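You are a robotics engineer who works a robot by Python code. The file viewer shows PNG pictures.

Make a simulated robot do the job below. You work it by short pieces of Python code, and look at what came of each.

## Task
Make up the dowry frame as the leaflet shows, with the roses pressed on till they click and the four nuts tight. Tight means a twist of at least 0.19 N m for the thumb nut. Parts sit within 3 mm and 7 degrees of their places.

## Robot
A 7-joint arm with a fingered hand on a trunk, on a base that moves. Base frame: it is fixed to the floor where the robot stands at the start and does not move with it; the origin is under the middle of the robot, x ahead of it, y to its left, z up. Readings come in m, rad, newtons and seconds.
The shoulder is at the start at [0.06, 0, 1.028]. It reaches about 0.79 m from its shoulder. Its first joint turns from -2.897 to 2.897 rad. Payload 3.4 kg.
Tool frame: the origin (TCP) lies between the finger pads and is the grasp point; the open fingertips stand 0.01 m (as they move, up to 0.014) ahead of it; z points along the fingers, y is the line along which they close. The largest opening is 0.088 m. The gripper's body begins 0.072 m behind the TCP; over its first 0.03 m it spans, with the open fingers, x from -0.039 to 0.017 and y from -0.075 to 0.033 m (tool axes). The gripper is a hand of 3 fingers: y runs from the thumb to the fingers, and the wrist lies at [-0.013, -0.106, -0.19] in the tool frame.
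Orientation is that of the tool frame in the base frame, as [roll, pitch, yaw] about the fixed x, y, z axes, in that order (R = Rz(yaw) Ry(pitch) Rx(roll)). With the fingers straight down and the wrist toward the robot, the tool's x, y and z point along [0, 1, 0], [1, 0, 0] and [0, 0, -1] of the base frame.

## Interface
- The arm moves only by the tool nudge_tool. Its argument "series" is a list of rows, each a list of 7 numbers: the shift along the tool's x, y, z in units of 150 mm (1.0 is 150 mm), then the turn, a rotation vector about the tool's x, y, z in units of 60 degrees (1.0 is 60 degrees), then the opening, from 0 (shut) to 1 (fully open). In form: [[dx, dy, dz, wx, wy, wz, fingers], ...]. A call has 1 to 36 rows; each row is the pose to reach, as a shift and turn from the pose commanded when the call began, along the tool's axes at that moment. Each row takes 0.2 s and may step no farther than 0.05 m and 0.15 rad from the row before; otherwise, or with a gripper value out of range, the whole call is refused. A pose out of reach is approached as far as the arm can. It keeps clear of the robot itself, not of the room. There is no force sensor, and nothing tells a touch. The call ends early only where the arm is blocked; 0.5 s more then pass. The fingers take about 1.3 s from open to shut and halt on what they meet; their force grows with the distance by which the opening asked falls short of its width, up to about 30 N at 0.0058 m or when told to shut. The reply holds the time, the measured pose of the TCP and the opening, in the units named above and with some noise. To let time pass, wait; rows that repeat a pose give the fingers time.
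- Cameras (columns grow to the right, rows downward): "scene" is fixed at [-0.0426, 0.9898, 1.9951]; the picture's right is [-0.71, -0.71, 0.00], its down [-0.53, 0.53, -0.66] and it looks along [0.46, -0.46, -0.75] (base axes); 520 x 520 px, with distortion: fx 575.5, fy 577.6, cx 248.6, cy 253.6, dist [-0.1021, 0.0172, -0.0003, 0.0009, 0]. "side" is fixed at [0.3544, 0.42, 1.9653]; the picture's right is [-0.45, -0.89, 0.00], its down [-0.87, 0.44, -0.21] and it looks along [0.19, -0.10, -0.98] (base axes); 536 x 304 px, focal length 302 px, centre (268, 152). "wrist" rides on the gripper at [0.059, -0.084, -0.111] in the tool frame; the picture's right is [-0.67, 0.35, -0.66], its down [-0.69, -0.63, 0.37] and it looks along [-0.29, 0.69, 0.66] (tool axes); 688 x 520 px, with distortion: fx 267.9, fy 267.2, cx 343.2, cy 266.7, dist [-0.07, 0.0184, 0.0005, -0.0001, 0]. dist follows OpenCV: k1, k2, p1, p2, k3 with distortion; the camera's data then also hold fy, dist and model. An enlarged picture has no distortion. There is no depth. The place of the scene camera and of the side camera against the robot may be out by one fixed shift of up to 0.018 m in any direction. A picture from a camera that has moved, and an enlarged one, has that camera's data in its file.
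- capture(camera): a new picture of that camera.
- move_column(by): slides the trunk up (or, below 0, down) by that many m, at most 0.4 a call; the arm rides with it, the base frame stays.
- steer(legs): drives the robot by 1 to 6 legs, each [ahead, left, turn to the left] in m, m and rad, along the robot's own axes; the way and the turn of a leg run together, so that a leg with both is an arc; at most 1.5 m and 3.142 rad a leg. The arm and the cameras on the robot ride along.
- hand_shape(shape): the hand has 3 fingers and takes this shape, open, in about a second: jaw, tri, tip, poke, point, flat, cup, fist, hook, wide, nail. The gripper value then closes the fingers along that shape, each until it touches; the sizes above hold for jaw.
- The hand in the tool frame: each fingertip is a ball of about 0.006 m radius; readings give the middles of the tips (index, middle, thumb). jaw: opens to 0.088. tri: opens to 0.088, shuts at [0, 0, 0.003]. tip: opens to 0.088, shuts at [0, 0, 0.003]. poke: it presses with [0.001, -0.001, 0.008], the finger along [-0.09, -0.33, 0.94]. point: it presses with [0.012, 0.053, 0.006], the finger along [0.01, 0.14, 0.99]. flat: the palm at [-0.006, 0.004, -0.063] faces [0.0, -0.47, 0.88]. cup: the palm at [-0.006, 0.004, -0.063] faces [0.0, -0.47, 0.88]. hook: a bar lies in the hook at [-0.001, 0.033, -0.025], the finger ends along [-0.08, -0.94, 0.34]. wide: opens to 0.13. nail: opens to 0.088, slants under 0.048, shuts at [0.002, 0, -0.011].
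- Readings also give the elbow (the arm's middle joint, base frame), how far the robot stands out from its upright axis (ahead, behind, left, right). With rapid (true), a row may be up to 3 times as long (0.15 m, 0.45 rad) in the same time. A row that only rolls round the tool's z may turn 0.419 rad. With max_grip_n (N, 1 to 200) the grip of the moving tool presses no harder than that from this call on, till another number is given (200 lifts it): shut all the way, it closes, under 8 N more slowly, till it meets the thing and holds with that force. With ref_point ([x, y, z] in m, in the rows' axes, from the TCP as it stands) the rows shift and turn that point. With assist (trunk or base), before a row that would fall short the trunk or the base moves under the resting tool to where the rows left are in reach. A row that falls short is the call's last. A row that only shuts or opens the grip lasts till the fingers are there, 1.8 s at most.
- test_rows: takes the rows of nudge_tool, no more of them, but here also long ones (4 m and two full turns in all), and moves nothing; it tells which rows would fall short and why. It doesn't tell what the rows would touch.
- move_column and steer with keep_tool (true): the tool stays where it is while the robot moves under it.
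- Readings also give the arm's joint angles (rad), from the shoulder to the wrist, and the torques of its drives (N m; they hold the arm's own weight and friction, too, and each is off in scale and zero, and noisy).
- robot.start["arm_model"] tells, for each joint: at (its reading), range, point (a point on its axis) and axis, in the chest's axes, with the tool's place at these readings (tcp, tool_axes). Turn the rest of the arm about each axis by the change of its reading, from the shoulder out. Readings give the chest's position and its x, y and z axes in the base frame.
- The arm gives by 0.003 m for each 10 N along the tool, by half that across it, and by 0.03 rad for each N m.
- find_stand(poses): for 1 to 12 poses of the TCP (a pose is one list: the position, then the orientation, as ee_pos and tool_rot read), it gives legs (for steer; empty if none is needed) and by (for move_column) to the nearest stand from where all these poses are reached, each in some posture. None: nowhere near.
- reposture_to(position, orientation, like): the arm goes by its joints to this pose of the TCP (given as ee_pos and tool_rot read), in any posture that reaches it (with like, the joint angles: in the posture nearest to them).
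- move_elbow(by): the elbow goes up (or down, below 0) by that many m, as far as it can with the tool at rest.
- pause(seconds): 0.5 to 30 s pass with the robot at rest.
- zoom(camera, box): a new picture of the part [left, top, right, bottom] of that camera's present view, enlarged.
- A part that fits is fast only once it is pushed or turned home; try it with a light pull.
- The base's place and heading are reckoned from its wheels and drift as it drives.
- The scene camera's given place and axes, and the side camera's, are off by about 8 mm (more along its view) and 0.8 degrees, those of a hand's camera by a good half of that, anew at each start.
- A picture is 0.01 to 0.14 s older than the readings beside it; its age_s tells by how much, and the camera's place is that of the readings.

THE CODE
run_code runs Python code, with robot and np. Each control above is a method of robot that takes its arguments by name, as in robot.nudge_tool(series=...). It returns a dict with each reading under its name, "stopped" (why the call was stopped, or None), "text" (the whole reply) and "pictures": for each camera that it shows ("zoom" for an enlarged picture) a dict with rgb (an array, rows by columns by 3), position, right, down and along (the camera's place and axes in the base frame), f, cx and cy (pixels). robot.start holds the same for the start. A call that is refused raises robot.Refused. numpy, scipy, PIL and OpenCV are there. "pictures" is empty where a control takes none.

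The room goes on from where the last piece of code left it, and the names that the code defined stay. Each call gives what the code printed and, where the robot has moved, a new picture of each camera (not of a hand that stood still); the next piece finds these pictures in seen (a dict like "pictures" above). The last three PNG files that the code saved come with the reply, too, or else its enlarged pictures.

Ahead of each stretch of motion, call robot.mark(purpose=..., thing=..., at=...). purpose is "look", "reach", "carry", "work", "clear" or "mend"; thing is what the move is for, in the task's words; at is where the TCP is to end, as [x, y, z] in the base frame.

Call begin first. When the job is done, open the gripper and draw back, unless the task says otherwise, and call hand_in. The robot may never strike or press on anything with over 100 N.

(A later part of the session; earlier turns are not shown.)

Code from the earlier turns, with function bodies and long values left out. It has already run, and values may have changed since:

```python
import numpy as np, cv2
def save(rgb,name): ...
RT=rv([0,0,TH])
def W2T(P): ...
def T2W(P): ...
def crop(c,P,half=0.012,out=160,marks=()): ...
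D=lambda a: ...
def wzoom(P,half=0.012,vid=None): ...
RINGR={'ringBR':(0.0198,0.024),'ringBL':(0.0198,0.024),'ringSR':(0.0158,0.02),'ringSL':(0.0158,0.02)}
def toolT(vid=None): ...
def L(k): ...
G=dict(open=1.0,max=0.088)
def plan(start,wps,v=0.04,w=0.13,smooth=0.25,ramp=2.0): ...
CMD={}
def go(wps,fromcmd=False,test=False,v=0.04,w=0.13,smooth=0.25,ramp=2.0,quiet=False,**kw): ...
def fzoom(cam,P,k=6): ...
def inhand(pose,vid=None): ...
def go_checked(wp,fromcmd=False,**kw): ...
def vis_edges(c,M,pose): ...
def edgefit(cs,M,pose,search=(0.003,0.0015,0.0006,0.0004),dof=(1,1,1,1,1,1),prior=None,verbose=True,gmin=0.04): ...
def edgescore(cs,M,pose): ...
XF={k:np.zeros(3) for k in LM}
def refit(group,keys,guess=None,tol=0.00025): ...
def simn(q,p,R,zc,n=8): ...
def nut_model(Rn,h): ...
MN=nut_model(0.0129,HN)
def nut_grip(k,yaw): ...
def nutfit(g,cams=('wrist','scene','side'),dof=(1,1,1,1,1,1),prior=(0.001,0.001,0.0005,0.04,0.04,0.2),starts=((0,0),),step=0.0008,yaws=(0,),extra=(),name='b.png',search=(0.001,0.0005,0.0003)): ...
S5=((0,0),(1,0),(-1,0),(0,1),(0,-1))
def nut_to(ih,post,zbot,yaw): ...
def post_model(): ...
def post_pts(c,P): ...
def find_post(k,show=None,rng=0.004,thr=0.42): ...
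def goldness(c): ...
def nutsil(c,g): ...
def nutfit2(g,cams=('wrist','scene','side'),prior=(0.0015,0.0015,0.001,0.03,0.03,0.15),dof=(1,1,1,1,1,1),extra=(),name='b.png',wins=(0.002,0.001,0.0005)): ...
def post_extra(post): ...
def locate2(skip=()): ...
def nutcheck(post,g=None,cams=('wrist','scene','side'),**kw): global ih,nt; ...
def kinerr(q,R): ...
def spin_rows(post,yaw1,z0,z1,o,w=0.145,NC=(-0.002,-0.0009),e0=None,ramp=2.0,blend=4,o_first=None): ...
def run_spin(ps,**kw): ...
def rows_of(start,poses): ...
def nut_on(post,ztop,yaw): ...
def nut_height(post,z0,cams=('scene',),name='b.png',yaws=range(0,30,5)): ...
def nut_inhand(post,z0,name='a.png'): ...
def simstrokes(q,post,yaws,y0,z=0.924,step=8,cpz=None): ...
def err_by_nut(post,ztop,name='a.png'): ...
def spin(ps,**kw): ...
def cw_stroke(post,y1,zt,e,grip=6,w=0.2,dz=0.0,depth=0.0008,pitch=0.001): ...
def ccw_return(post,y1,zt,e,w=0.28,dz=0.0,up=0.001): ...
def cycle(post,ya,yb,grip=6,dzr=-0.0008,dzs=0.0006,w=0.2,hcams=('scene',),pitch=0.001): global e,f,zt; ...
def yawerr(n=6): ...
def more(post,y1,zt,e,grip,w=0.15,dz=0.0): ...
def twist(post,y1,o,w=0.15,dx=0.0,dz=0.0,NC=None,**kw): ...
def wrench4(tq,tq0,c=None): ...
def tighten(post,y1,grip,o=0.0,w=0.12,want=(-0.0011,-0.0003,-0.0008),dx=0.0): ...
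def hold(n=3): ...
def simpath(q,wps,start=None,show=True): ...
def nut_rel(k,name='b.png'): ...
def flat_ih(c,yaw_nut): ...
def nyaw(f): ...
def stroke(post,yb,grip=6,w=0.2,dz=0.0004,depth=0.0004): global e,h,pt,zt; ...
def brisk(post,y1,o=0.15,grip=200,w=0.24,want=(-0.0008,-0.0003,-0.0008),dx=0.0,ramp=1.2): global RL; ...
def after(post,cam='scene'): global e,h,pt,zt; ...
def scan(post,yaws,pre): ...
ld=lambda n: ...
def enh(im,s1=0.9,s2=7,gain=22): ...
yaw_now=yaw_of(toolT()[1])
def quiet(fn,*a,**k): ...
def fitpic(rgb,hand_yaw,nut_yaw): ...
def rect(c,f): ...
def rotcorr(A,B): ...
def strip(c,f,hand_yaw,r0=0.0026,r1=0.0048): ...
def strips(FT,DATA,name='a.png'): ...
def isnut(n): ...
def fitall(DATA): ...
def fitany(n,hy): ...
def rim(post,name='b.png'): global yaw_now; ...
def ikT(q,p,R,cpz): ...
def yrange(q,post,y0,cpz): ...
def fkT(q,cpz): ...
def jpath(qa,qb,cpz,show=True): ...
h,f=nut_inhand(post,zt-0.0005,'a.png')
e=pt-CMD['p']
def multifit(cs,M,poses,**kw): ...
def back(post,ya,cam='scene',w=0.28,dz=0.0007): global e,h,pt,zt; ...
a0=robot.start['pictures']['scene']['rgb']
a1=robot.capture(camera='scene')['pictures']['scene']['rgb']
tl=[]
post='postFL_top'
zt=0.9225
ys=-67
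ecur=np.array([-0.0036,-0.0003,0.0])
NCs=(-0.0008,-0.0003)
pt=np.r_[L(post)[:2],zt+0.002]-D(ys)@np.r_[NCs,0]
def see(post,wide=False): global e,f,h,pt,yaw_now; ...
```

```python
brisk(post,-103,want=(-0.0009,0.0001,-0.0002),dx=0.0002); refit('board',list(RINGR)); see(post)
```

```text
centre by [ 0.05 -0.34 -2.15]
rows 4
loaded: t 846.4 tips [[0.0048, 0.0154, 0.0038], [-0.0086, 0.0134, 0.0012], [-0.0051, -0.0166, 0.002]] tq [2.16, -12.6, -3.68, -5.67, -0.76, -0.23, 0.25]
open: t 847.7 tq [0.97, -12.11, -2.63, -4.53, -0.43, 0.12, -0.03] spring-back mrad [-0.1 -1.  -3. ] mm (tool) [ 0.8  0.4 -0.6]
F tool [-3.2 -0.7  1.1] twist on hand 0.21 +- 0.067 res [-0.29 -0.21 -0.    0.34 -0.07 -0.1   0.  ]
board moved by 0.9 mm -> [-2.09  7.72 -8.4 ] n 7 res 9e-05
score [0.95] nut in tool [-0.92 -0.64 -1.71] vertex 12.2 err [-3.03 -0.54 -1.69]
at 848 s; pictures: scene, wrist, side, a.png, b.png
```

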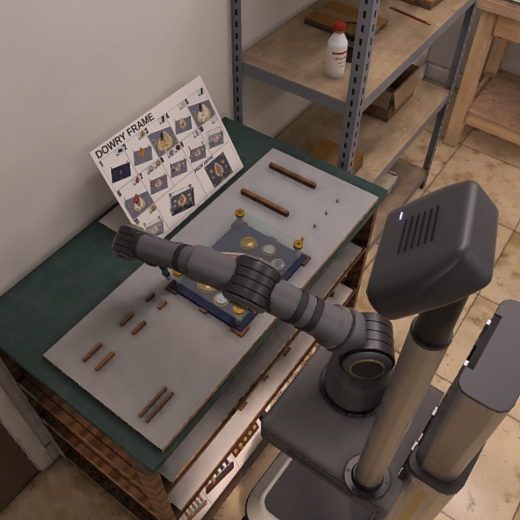

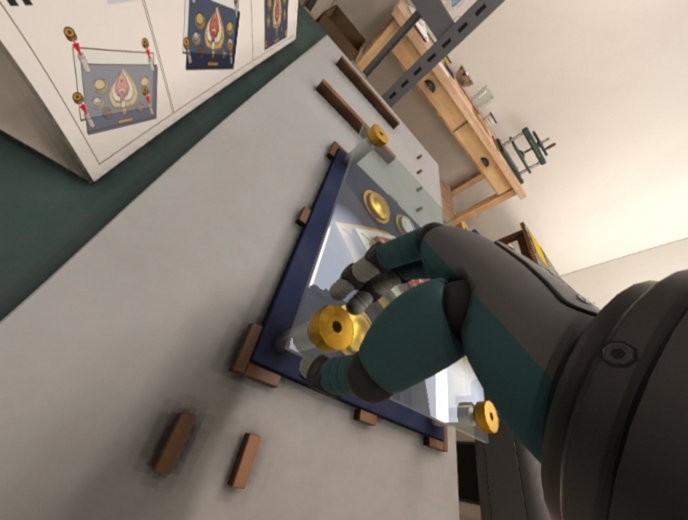

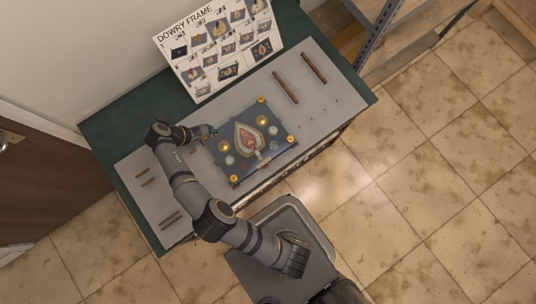

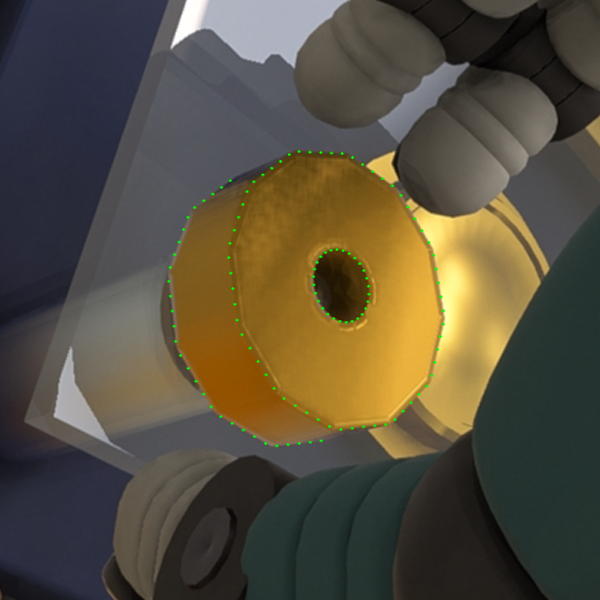

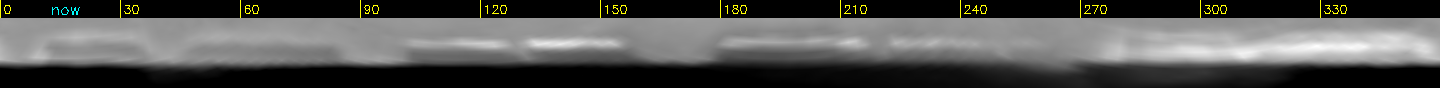

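```python
def hop(post,ys,ecur):
    p0=CMD['p'].copy(); y0=G['yaw']; pt=np.r_[L(post)[:2],zt+0.0015]-D(ys)@np.r_[NCs,0]; robot.mark(purpose='mend',thing='thumb nut',at=list(T2W(pt-[0,0,0.002])))
    u=(pt-p0)*[1,1,0]; u/=np.linalg.norm(u)
    wp=[(p0+[0,0,0.028],D(y0),0.48),(np.r_[(p0+pt)[:2]/2,0.968],D((y0+ys)/2),0.48),(pt-ecur-0.004*u+[0,0,0.03],D(ys),0.48),(pt-ecur,D(ys),0.48)]
    ps=plan((CMD['p'],CMD['R'],G['open']),wp,0.04,0.13,0.25,2.0); t=robot.test_rows(series=rows_of((CMD['p'],CMD['R'],0),ps+[(pt-ecur,D(ys-18),0.2),(pt-ecur,D(ys-37),0.2)]))['text']; assert 'every row is in reach' in t,t
    go(wp,fromcmd=True,v=0.04,w=0.13); G['yaw']=ys; see(post,True)
post='postNL_top'; zt=0.9226; hop(post,-111,np.array([-0.0034,-0.0002,-0.0008]))
```

```text
t 849.7 tool [-0.0909  0.1229  0.9257] yaw -111.18 z [ 0.003 -0.005 -1.   ] | err mm [-2.92  1.3   0.76] mrad [-5.2 -3.3 -3.2] gap 0.0404 q [-0.95  0.3  -0.68  2.05 -0.35  1.27  2.37] tips [[0.0058, 0.0267, 0.0035], [-0.0093, 0.0272, 0.0042], [0.0005, -0.028, 0.0029]]
score [0.94] nut in tool [-0.34  1.3   2.25] vertex 3.9 err [-3.26  1.47 -0.06]
at 850 s; pictures: scene, wrist, side, a.png, b.png
```

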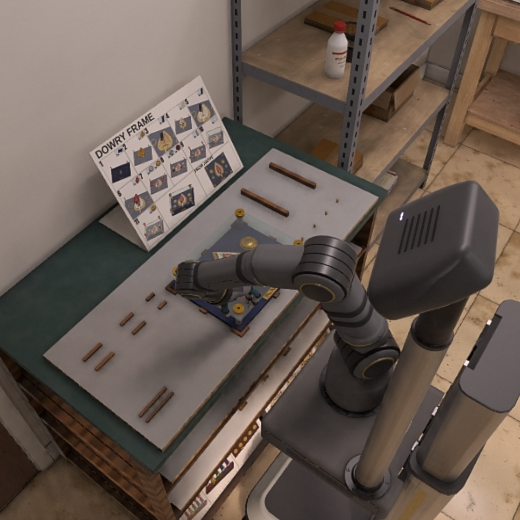

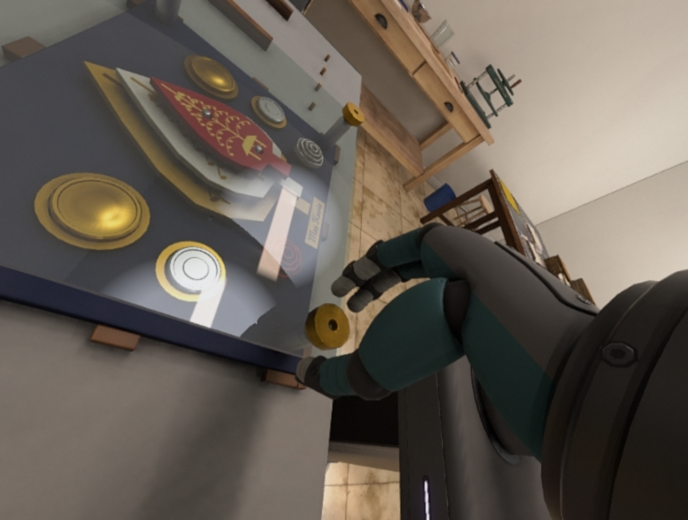

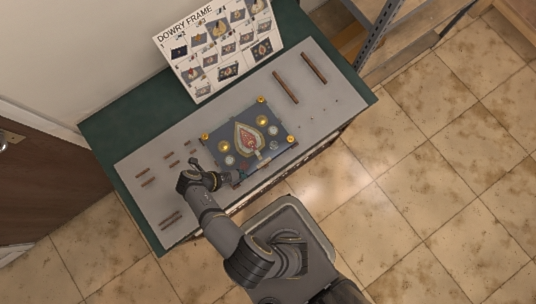

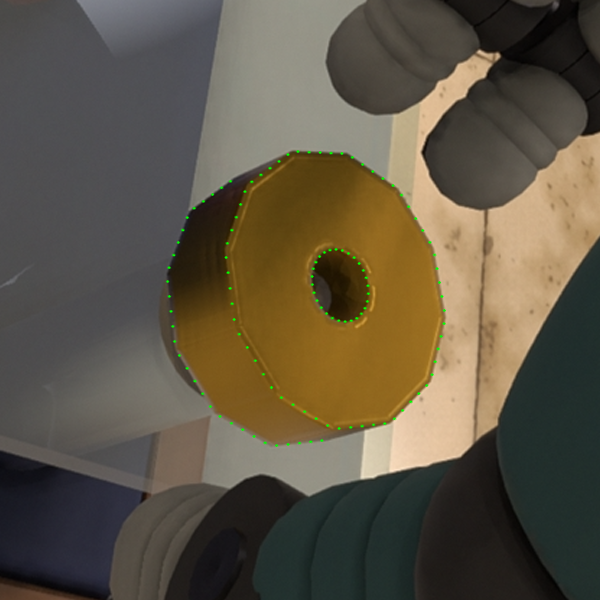

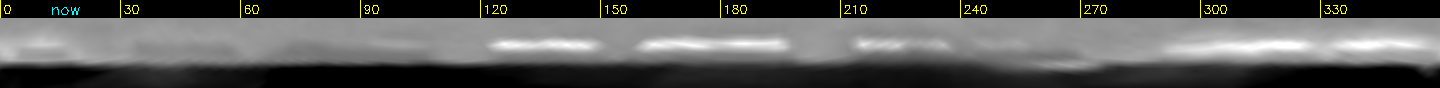

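```python
brisk(post,-147,want=(-0.0005,0.0005,-0.0002),dx=0.0); refit('board',list(RINGR)); see(post)
```

```text
centre by [-0.13 -0.81 -2.44]
rows 4
loaded: t 852.0 tips [[0.0058, 0.0139, 0.0029], [-0.0103, 0.0149, 0.0032], [-0.002, -0.0163, 0.0021]] tq [1.58, -7.25, -2.16, -2.89, -0.04, 0.88, 0.04]
open: t 853.4 tq [1.05, -7.72, -1.96, -4.01, -0.26, 0.33, -0.02] spring-back mrad [ 0.7  0.7 -5. ] mm (tool) [-0.4  0.6  1.9]
F tool [ 1.2 -2.5 -0.8] twist on hand 0.109 +- 0.064 res [-0.32 -0.01  0.2   0.06 -0.12 -0.02  0.01]
board moved by 0.43 mm -> [-2.35  7.66 -6.59] n 4 res 4e-05
score [0.95] nut in tool [-1.66 -0.26 -1.36] vertex 0.6 err [-3.78 -0.14 -1.27]
at 853 s; pictures: scene, wrist, side, a.png, b.png
```

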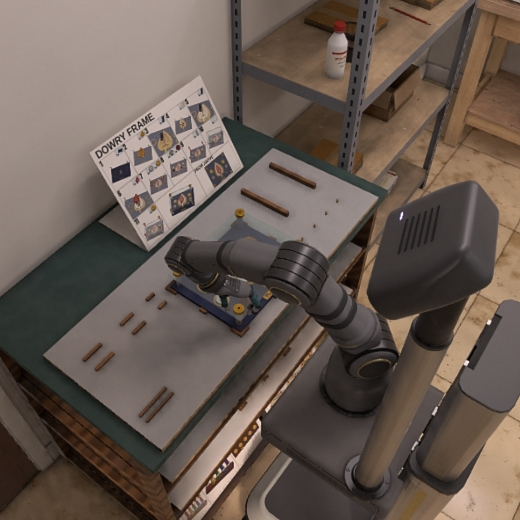

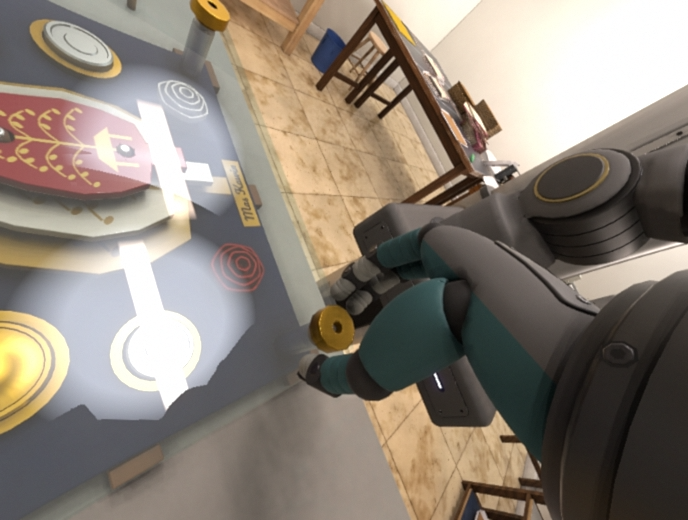

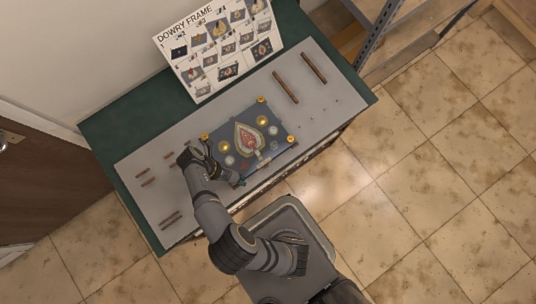

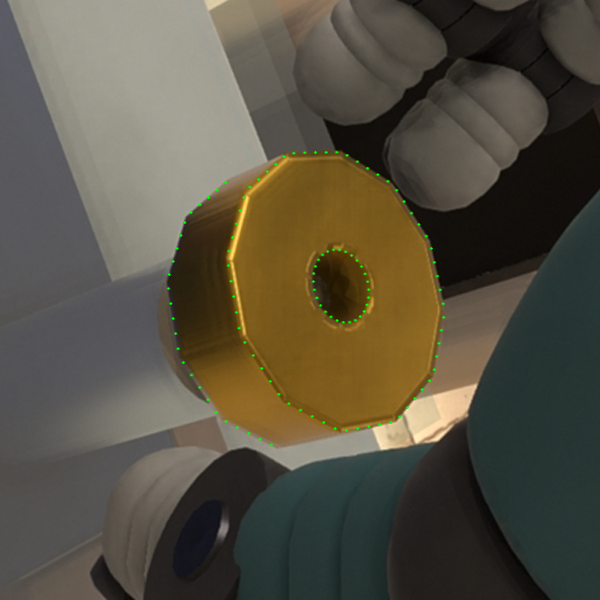

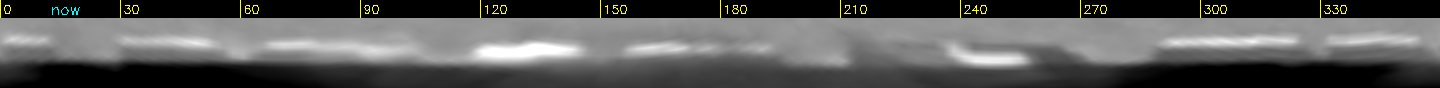

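```python
import inspect
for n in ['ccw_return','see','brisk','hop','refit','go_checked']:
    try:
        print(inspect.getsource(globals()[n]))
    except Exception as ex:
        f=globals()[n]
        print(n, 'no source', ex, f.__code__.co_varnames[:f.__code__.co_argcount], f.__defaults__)
print(G)
print(post, zt, e)
```

```text
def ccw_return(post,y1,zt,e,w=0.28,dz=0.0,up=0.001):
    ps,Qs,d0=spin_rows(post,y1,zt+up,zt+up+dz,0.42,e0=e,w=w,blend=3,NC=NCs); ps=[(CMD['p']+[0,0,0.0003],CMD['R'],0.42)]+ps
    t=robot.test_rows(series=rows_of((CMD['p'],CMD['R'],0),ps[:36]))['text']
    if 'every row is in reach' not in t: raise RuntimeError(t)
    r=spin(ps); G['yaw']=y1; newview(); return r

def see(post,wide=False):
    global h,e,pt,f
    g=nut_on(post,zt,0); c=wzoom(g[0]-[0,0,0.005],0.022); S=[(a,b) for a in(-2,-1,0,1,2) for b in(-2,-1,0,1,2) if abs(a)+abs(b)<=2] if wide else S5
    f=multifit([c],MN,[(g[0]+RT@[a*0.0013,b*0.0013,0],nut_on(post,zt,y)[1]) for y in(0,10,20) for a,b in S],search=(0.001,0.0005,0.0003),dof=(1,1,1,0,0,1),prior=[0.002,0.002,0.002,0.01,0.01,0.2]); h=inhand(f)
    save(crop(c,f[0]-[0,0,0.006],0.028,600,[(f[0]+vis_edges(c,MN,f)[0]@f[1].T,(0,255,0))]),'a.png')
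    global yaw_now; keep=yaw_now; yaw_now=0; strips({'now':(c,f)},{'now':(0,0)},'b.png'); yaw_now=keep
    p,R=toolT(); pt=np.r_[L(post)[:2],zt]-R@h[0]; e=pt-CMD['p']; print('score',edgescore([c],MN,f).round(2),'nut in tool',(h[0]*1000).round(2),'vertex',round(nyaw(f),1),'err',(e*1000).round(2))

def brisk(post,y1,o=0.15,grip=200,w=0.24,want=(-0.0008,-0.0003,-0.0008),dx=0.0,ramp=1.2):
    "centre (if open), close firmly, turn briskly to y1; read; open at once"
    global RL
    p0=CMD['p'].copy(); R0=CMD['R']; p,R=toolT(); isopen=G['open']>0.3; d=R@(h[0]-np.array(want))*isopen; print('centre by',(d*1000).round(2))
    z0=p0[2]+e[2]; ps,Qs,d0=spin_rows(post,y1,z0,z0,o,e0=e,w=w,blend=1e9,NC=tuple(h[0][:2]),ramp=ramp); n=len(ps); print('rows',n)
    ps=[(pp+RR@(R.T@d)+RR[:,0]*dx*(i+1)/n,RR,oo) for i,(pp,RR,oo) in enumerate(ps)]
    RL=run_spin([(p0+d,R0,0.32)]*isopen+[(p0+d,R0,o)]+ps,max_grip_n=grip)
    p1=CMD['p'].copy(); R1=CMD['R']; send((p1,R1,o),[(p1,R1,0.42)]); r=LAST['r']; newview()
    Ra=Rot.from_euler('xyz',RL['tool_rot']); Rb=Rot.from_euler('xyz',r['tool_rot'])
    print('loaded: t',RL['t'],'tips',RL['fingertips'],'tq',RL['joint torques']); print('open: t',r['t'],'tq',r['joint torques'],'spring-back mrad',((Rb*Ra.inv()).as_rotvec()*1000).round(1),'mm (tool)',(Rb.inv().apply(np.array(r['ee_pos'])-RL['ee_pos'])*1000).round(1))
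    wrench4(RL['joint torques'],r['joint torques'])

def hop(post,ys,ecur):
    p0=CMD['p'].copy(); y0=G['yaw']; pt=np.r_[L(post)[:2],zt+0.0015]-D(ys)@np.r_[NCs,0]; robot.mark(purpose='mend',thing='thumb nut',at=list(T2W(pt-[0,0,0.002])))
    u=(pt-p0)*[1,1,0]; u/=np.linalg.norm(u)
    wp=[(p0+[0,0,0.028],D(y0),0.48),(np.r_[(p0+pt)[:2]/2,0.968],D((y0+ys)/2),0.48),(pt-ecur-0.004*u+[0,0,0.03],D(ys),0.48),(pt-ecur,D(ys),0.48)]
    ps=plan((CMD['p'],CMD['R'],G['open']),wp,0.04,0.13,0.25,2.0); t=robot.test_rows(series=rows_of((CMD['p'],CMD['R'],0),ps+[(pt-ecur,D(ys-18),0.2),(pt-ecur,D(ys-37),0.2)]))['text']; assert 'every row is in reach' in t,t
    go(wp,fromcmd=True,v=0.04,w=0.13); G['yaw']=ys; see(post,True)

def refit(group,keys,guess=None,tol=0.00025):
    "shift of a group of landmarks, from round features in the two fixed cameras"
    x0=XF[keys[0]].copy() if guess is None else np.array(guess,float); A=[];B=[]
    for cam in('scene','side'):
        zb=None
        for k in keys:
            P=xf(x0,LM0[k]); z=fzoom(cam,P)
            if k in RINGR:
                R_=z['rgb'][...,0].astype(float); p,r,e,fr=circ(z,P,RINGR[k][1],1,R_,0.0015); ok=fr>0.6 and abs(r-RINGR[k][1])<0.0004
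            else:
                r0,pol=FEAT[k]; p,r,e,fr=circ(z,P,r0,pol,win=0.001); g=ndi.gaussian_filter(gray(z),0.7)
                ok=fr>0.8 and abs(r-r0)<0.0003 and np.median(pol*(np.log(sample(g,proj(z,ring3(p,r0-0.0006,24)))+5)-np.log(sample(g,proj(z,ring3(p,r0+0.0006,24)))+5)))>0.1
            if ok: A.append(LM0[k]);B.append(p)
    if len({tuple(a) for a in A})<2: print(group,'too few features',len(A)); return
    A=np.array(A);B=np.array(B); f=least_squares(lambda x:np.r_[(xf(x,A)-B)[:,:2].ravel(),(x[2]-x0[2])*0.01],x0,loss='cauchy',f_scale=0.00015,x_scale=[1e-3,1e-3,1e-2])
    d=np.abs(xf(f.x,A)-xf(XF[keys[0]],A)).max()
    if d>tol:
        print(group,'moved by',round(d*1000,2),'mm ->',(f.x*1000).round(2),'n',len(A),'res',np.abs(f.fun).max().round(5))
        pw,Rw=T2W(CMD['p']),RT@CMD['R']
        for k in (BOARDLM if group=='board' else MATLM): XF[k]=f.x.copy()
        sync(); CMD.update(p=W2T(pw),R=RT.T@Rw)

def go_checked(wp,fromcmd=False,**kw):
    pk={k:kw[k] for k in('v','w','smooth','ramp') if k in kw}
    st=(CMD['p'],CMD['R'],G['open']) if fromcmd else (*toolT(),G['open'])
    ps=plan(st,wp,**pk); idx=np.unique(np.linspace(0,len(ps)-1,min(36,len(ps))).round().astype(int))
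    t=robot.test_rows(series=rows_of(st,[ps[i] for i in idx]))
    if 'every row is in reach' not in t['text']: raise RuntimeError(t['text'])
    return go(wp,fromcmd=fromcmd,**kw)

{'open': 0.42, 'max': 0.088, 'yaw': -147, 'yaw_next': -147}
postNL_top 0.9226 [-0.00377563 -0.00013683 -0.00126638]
at 853 s; pictures: none, as the robot has not moved
```

```python
robot.mark(purpose='work',thing='thumb nut',at=list(T2W(np.r_[L(post)[:2],zt])))
r=ccw_return(post,-114,zt,e+np.array([0,0.0008,0.0005]),dz=0,up=-0.0003,w=0.24)
see(post)
```

```text
score [0.9] nut in tool [-1.08 -1.89 -1.16] vertex 29.6 err [-4.14 -0.88 -1.56]
at 855 s; pictures: scene, wrist, side, a.png, b.png
```

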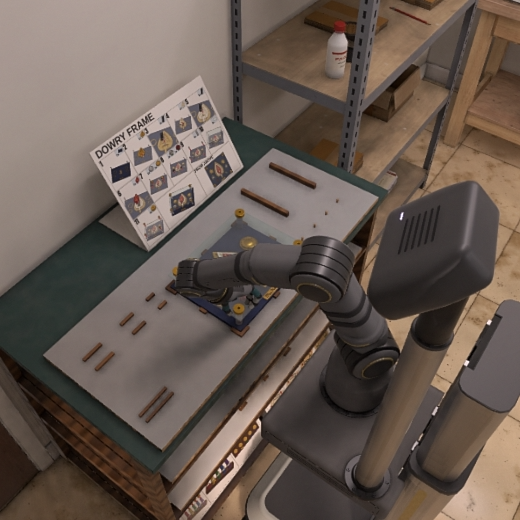

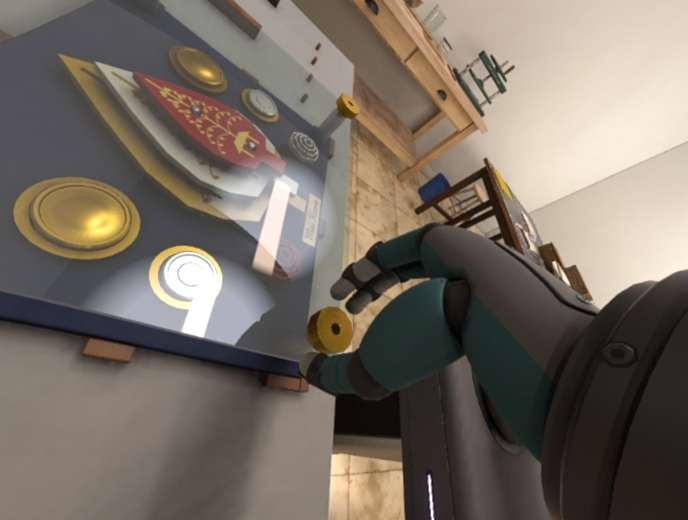

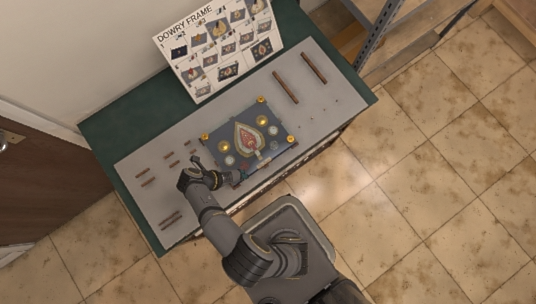

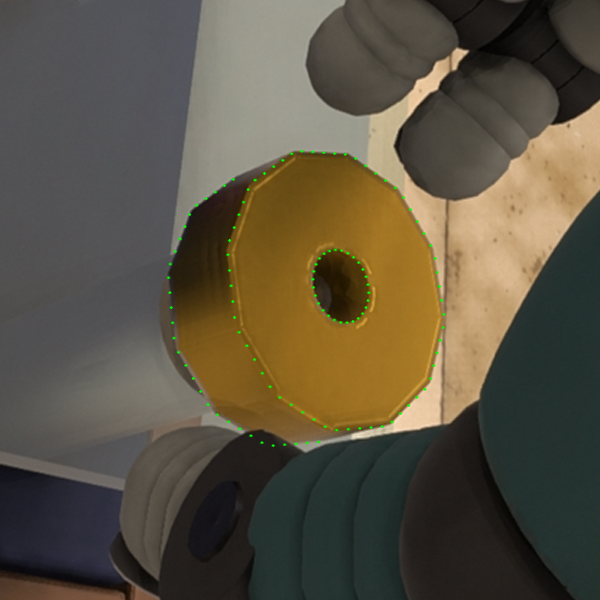

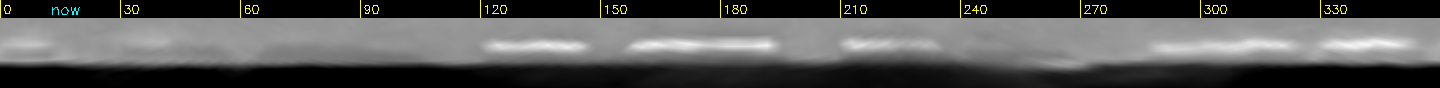

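```python
brisk(post,-149,want=(-0.0006,0.0002,-0.0005),dx=0)
refit('board',list(RINGR)); see(post)
```

```text
centre by [0.4  2.11 0.66]
rows 4
loaded: t 857.6 tips [[0.0067, 0.0141, 0.0024], [-0.0103, 0.0148, 0.0034], [-0.0002, -0.0145, 0.0015]] tq [0.49, -7.49, -1.05, -3.7, 0.71, 0.97, 0.03]
open: t 858.8 tq [1.16, -7.69, -2.04, -4.12, -0.25, 0.35, -0.04] spring-back mrad [-2.3 -1.9 -7. ] mm (tool) [-1.3  0.2  0.7]
F tool [ 4.2 -0.3 -0.2] twist on hand 0.255 +- 0.064 res [-0.16 -0.26  0.01  0.17 -0.03 -0.07  0.  ]
score [0.94] nut in tool [ 0.54  0.92 -0.2 ] vertex 27.8 err [-4.15  0.46 -1.32]
at 859 s; pictures: scene, wrist, side, a.png, b.png
```

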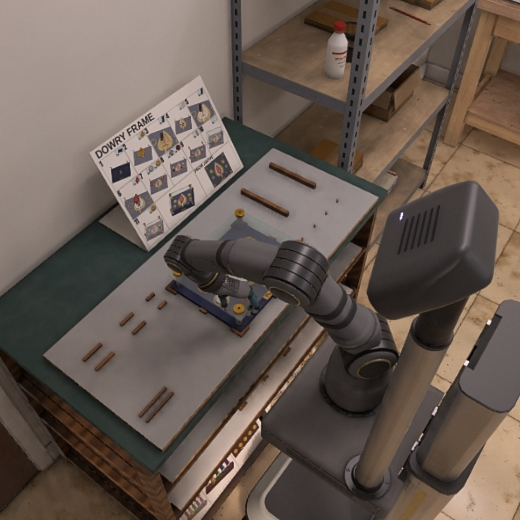

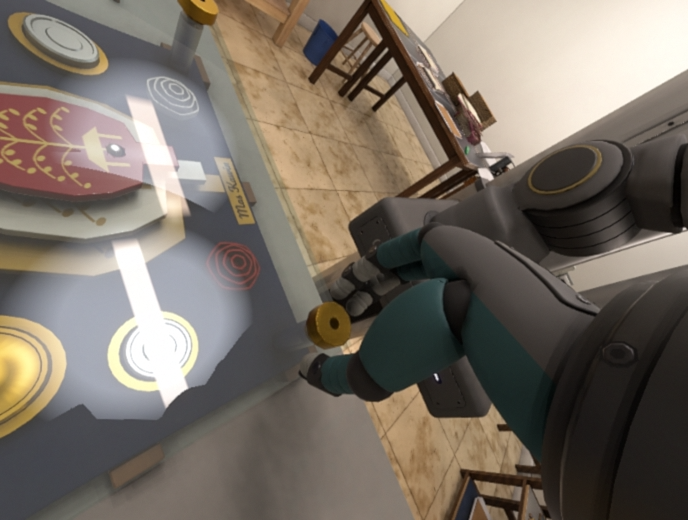

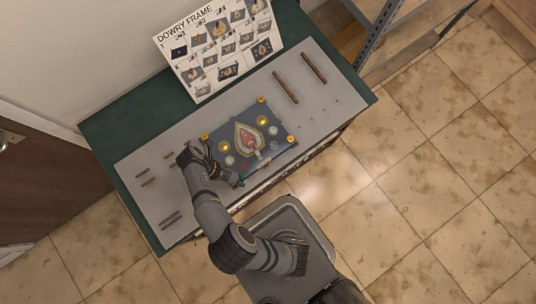

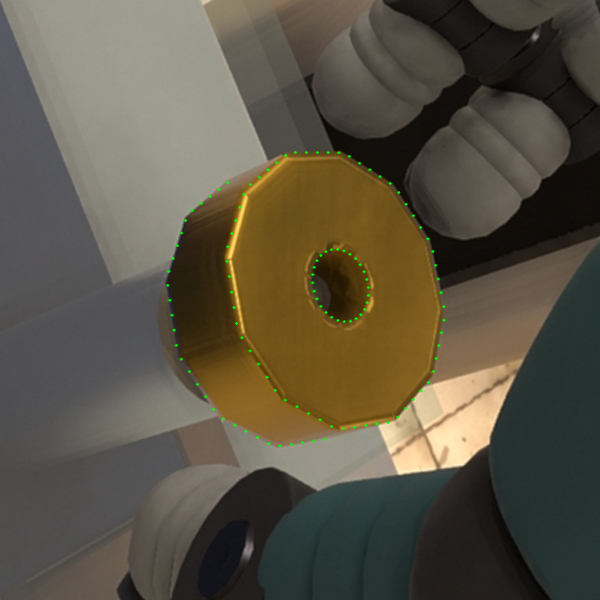

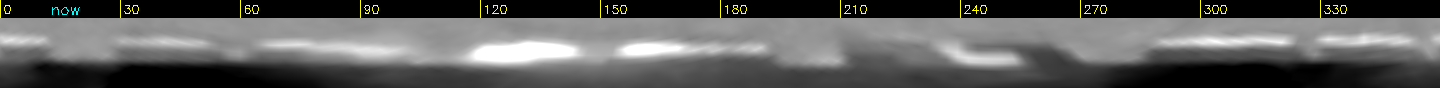

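```python
post='postNR_top'; zt=0.9226
hop(post,-135,np.array([-0.0035,-0.0003,-0.0008]))
```

```text
t 861.2 tool [-0.0922 -0.1237  0.9255] yaw -135.06 z [ 0.002 -0.003 -1.   ] | err mm [-4.01 -1.23  0.6 ] mrad [-2.5 -2.5 -1. ] gap 0.0412 q [-0.3   0.55 -0.84  1.83 -0.24  1.14  1.98] tips [[0.0058, 0.0269, 0.0029], [-0.009, 0.0271, 0.0035], [0.0, -0.0277, 0.002]]
score [0.99] nut in tool [-1.41 -1.25  3.64] vertex 6.7 err [-3.75 -1.4   1.34]
at 861 s; pictures: scene, wrist, side, a.png, b.png
```

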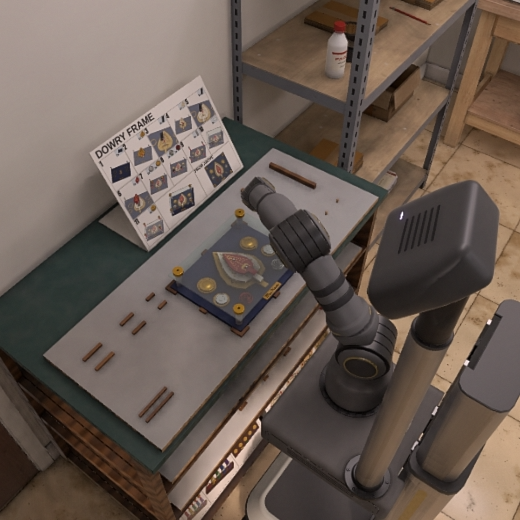

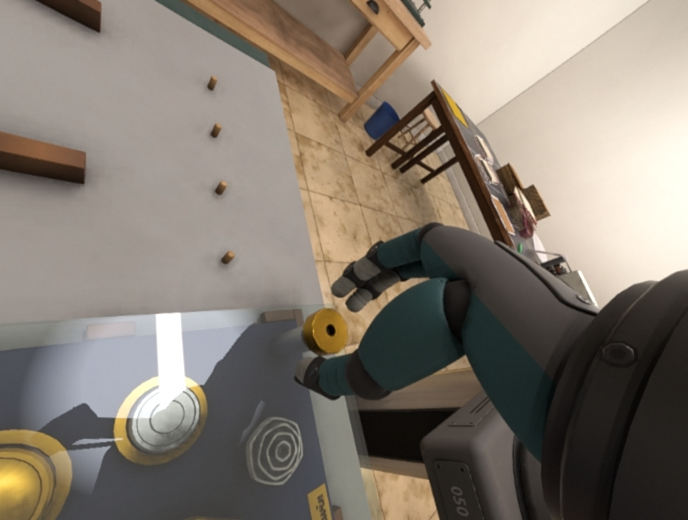

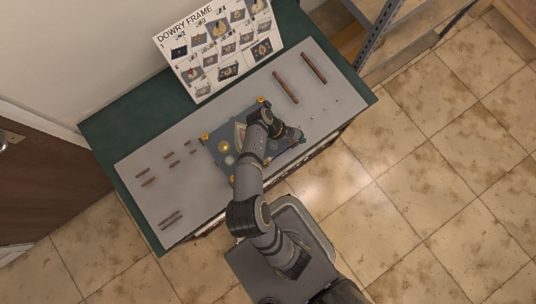

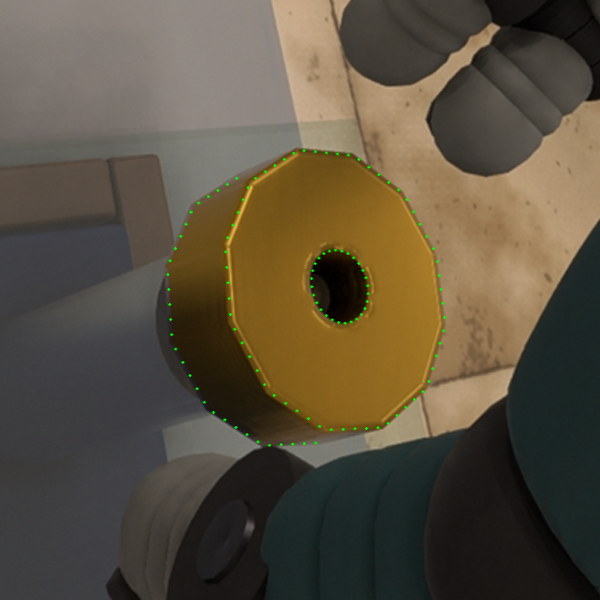

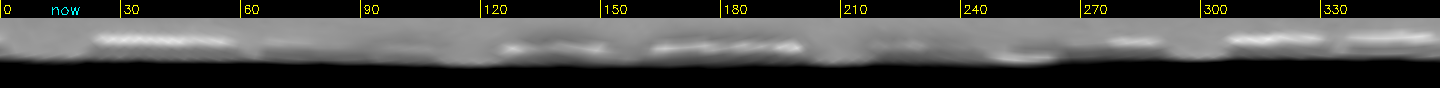

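```python
robot.mark(purpose='work',thing='thumb nut',at=list(T2W(np.r_[L(post)[:2],zt])))
brisk(post,-174,want=(-0.0007,0.0002,-0.0005),dx=0)
refit('board',list(RINGR)); see(post)
```

```text
centre by [ 0.53  1.52 -4.14]
rows 4
loaded: t 863.5 tips [[0.0055, 0.0141, 0.0026], [-0.01, 0.0149, 0.0025], [-0.0017, -0.0152, 0.0019]] tq [0.22, -9.98, -1.87, -3.13, 0.74, 1.13, 0.03]
open: t 865.1 tq [1.18, -9.55, -3.16, -3.58, -0.31, 0.18, -0.02] spring-back mrad [ 2.3 -4.8 -3. ] mm (tool) [-1.5  0.4 -1.9]
F tool [5.3 0.6 0.7] twist on hand 0.281 +- 0.065 res [-0.41  0.17  0.06  0.   -0.12 -0.01  0.01]
score [0.98] nut in tool [ 0.    1.13 -2.36] vertex 26.7 err [-2.92 -0.61 -0.64]
at 865 s; pictures: scene, wrist, side, a.png, b.png
```

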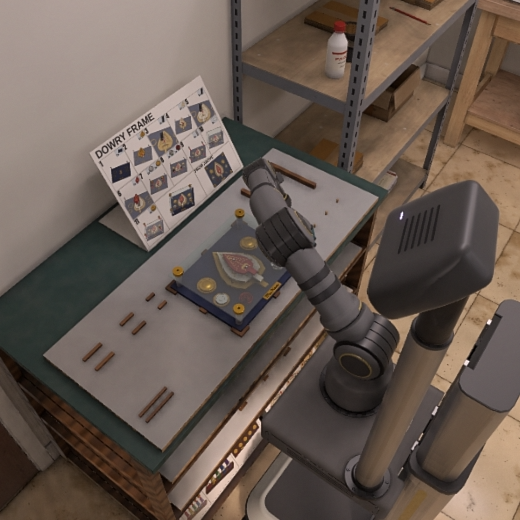

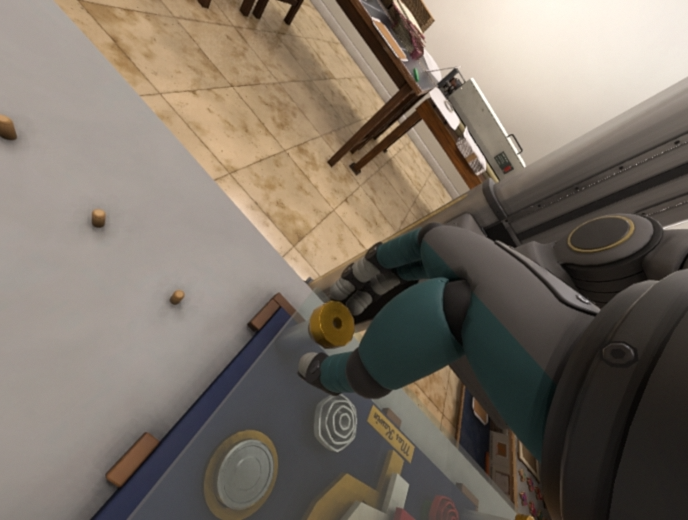

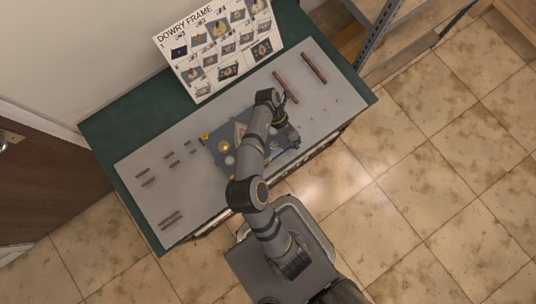

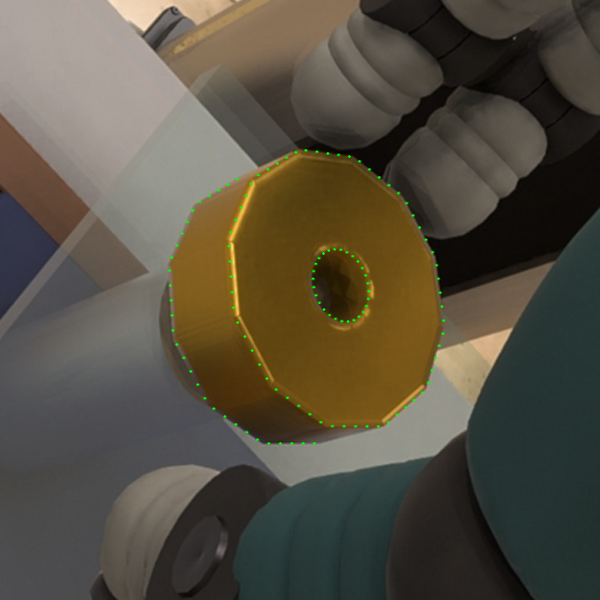

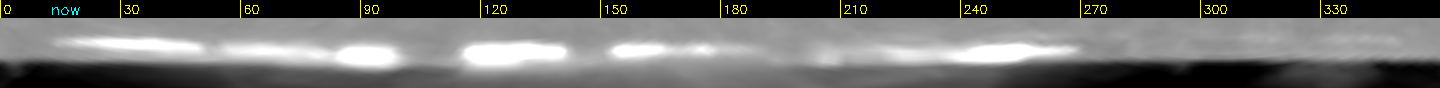

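```python
post='postFR_top'; zt=0.9226
hop(post,-108,np.array([-0.0035,-0.0006,0.0002]))
```

```text
Traceback (most recent call last):
  File "code343", line 2, in <module>
    hop(post,-108,np.array([-0.0035,-0.0006,0.0002]))
    ~~~^^^^^^^^^^^^^^^^^^^^^^^^^^^^^^^^^^^^^^^^^^^^^^
  File "code336", line 5, in hop
    ps=plan((CMD['p'],CMD['R'],G['open']),wp,0.04,0.13,0.25,2.0); t=robot.test_rows(series=rows_of((CMD['p'],CMD['R'],0),ps+[(pt-ecur,D(ys-18),0.2),(pt-ecur,D(ys-37),0.2)]))['text']; assert 'every row is in reach' in t,t
                                                                                                                                                                                              ^^^^^^^^^^^^^^^^^^^^^^^^^^^^
AssertionError: would fall short: row 13 (row 13: the arm is stretched; short by 0.001 m and 0.209 rad; no clear posture reaches the last pose from here; it does with the base 0.1 m ahead and 0.0 to the left; it does with the tool turned by [-0.017, -0.524, 0.0] rad about the base axes; with assist the robot looks for a place from which the rows are in reach)
fingertips at the last pose, as now bent (base frame): [[0.722, 0.243, 0.919], [0.711, 0.253, 0.918], [0.754, 0.28, 0.919]]
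at 865 s; pictures: scene, wrist, side
```

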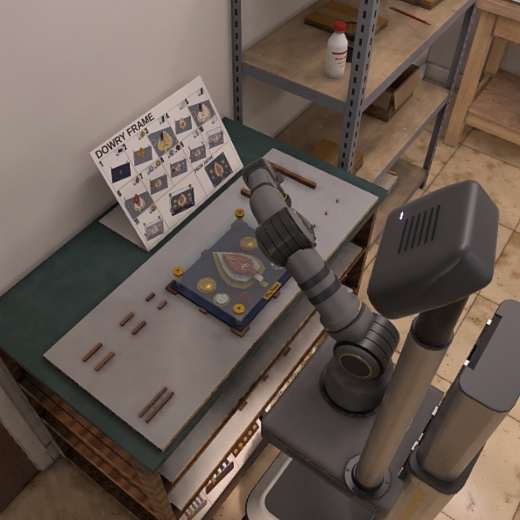

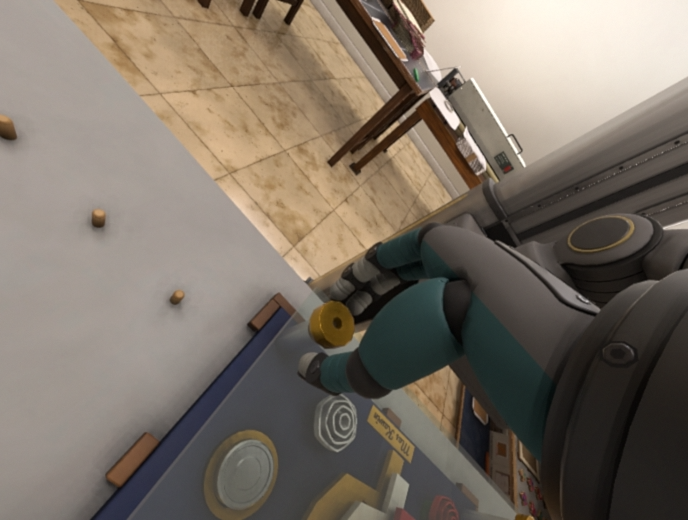

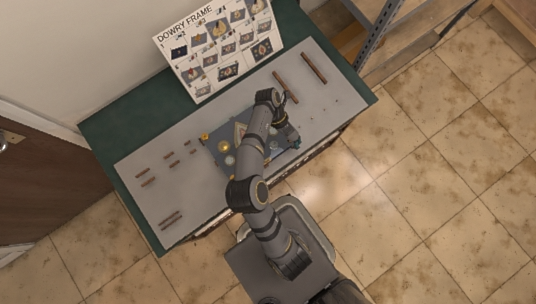

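```python
import linecache
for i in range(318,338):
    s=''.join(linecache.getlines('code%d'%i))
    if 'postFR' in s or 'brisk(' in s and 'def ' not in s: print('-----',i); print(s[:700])
for ys in(-48,-78,-93):
    ecur=np.array([-0.0035,-0.0006,0.0002]); p0=CMD['p'].copy(); y0=G['yaw']; pt=np.r_[L(post)[:2],zt+0.0015]-D(ys)@np.r_[NCs,0]
    u=(pt-p0)*[1,1,0]; u/=np.linalg.norm(u)
    wp=[(p0+[0,0,0.028],D(y0),0.48),(np.r_[(p0+pt)[:2]/2,0.968],D((y0+ys)/2),0.48),(pt-ecur-0.004*u+[0,0,0.03],D(ys),0.48),(pt-ecur,D(ys),0.48)]
    ps=plan((CMD['p'],CMD['R'],G['open']),wp,0.04,0.13,0.25,2.0)
    print(ys,len(ps),robot.test_rows(series=rows_of((CMD['p'],CMD['R'],0),ps+[(pt-ecur,D(ys-18),0.2),(pt-ecur,D(ys-37),0.2)]))['text'][:300])
```

```text
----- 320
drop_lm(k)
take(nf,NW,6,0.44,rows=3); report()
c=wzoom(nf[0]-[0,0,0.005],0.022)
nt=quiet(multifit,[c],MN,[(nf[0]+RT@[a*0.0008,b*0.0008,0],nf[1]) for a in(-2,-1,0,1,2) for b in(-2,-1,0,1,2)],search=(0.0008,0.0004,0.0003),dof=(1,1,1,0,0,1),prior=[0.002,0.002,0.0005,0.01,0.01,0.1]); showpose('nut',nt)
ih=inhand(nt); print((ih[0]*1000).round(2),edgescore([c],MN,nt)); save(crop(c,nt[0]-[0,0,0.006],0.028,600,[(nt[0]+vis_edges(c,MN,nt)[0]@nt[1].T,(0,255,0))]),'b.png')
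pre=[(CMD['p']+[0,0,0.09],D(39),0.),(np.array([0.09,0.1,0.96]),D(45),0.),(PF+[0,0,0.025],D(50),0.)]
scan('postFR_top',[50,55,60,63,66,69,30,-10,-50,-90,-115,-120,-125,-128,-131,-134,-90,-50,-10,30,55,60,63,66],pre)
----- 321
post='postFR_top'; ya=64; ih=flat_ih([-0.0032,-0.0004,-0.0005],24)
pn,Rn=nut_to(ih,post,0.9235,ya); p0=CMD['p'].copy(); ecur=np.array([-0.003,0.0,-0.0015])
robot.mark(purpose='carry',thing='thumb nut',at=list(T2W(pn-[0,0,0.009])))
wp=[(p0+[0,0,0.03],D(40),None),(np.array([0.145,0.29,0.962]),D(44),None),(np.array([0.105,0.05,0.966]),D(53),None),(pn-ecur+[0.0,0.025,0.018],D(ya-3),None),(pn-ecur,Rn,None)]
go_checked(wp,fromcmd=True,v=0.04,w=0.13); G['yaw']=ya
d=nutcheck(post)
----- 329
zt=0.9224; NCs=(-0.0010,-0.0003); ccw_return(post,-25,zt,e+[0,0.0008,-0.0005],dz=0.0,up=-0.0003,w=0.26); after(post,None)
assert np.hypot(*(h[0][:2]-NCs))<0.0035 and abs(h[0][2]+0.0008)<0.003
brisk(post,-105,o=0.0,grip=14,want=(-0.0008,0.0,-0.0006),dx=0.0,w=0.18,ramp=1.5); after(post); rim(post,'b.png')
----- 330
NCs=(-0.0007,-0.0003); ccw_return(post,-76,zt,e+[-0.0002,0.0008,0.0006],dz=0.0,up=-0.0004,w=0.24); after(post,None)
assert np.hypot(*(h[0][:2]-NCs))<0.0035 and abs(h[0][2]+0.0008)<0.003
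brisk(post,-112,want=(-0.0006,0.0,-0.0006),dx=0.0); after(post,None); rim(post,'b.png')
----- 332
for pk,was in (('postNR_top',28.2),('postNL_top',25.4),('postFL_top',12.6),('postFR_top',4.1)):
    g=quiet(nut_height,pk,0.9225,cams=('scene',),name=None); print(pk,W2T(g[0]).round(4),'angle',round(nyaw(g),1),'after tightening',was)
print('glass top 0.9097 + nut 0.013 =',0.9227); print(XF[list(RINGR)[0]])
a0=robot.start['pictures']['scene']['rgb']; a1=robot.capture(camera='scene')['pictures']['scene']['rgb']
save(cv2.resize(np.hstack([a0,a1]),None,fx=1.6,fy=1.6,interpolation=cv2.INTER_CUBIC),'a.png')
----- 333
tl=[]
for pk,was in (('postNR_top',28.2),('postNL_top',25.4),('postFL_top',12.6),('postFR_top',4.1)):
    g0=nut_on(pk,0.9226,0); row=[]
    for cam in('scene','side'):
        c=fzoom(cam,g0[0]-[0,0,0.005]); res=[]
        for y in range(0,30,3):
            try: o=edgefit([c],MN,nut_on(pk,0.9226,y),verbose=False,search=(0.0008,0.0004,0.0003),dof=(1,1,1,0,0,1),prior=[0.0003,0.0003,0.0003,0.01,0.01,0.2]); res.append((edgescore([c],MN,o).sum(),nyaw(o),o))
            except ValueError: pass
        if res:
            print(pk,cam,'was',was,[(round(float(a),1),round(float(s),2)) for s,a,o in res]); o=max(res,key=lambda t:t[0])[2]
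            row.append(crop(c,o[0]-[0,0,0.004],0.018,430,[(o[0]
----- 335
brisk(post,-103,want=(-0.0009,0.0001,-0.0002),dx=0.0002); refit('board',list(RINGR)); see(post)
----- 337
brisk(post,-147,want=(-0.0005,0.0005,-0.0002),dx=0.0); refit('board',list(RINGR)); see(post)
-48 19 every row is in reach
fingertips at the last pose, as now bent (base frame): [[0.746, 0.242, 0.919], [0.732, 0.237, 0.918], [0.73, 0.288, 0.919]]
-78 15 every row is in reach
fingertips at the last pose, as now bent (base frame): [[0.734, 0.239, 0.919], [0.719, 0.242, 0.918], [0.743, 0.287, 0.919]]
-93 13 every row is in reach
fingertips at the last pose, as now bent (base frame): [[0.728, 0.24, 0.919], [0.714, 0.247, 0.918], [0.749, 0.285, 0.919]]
at 865 s; pictures: scene, wrist, side
```

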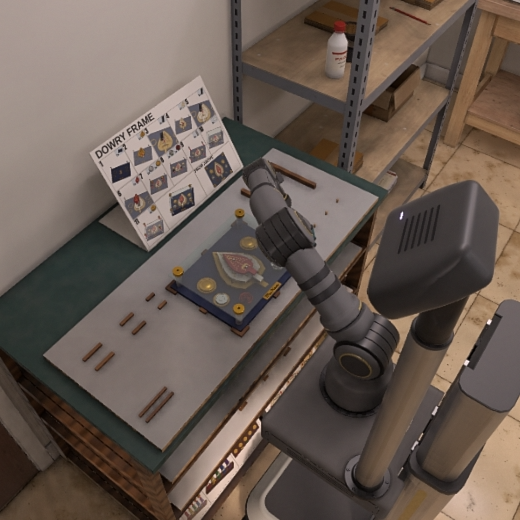

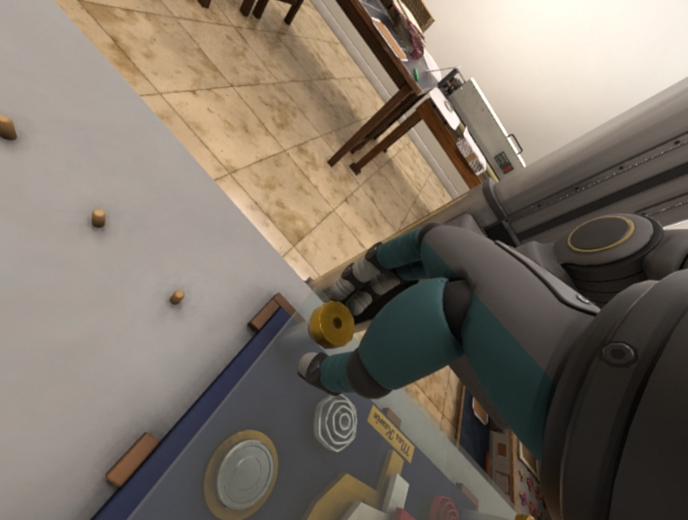

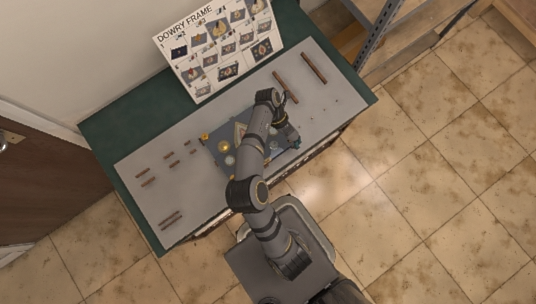

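```python
hop(post,-77,np.array([-0.0035,-0.0006,0.0]))
```

```text
t 868.6 tool [ 0.0917 -0.1235  0.9255] yaw -77.2 z [-0.003 -0.007 -1.   ] | err mm [-4.63 -2.01  1.38] mrad [-7.   3.  -3.4] gap 0.0412 q [-0.11  0.72 -0.57  1.44 -0.29  0.75  1.25] tips [[0.0043, 0.0267, 0.0035], [-0.0108, 0.0279, 0.0041], [0.0, -0.0279, 0.0022]]
score [0.94] nut in tool [ 0.11 -0.37  1.6 ] vertex 1.9 err [-4.37 -0.86  0.1 ]
at 869 s; pictures: scene, wrist, side, a.png, b.png
```

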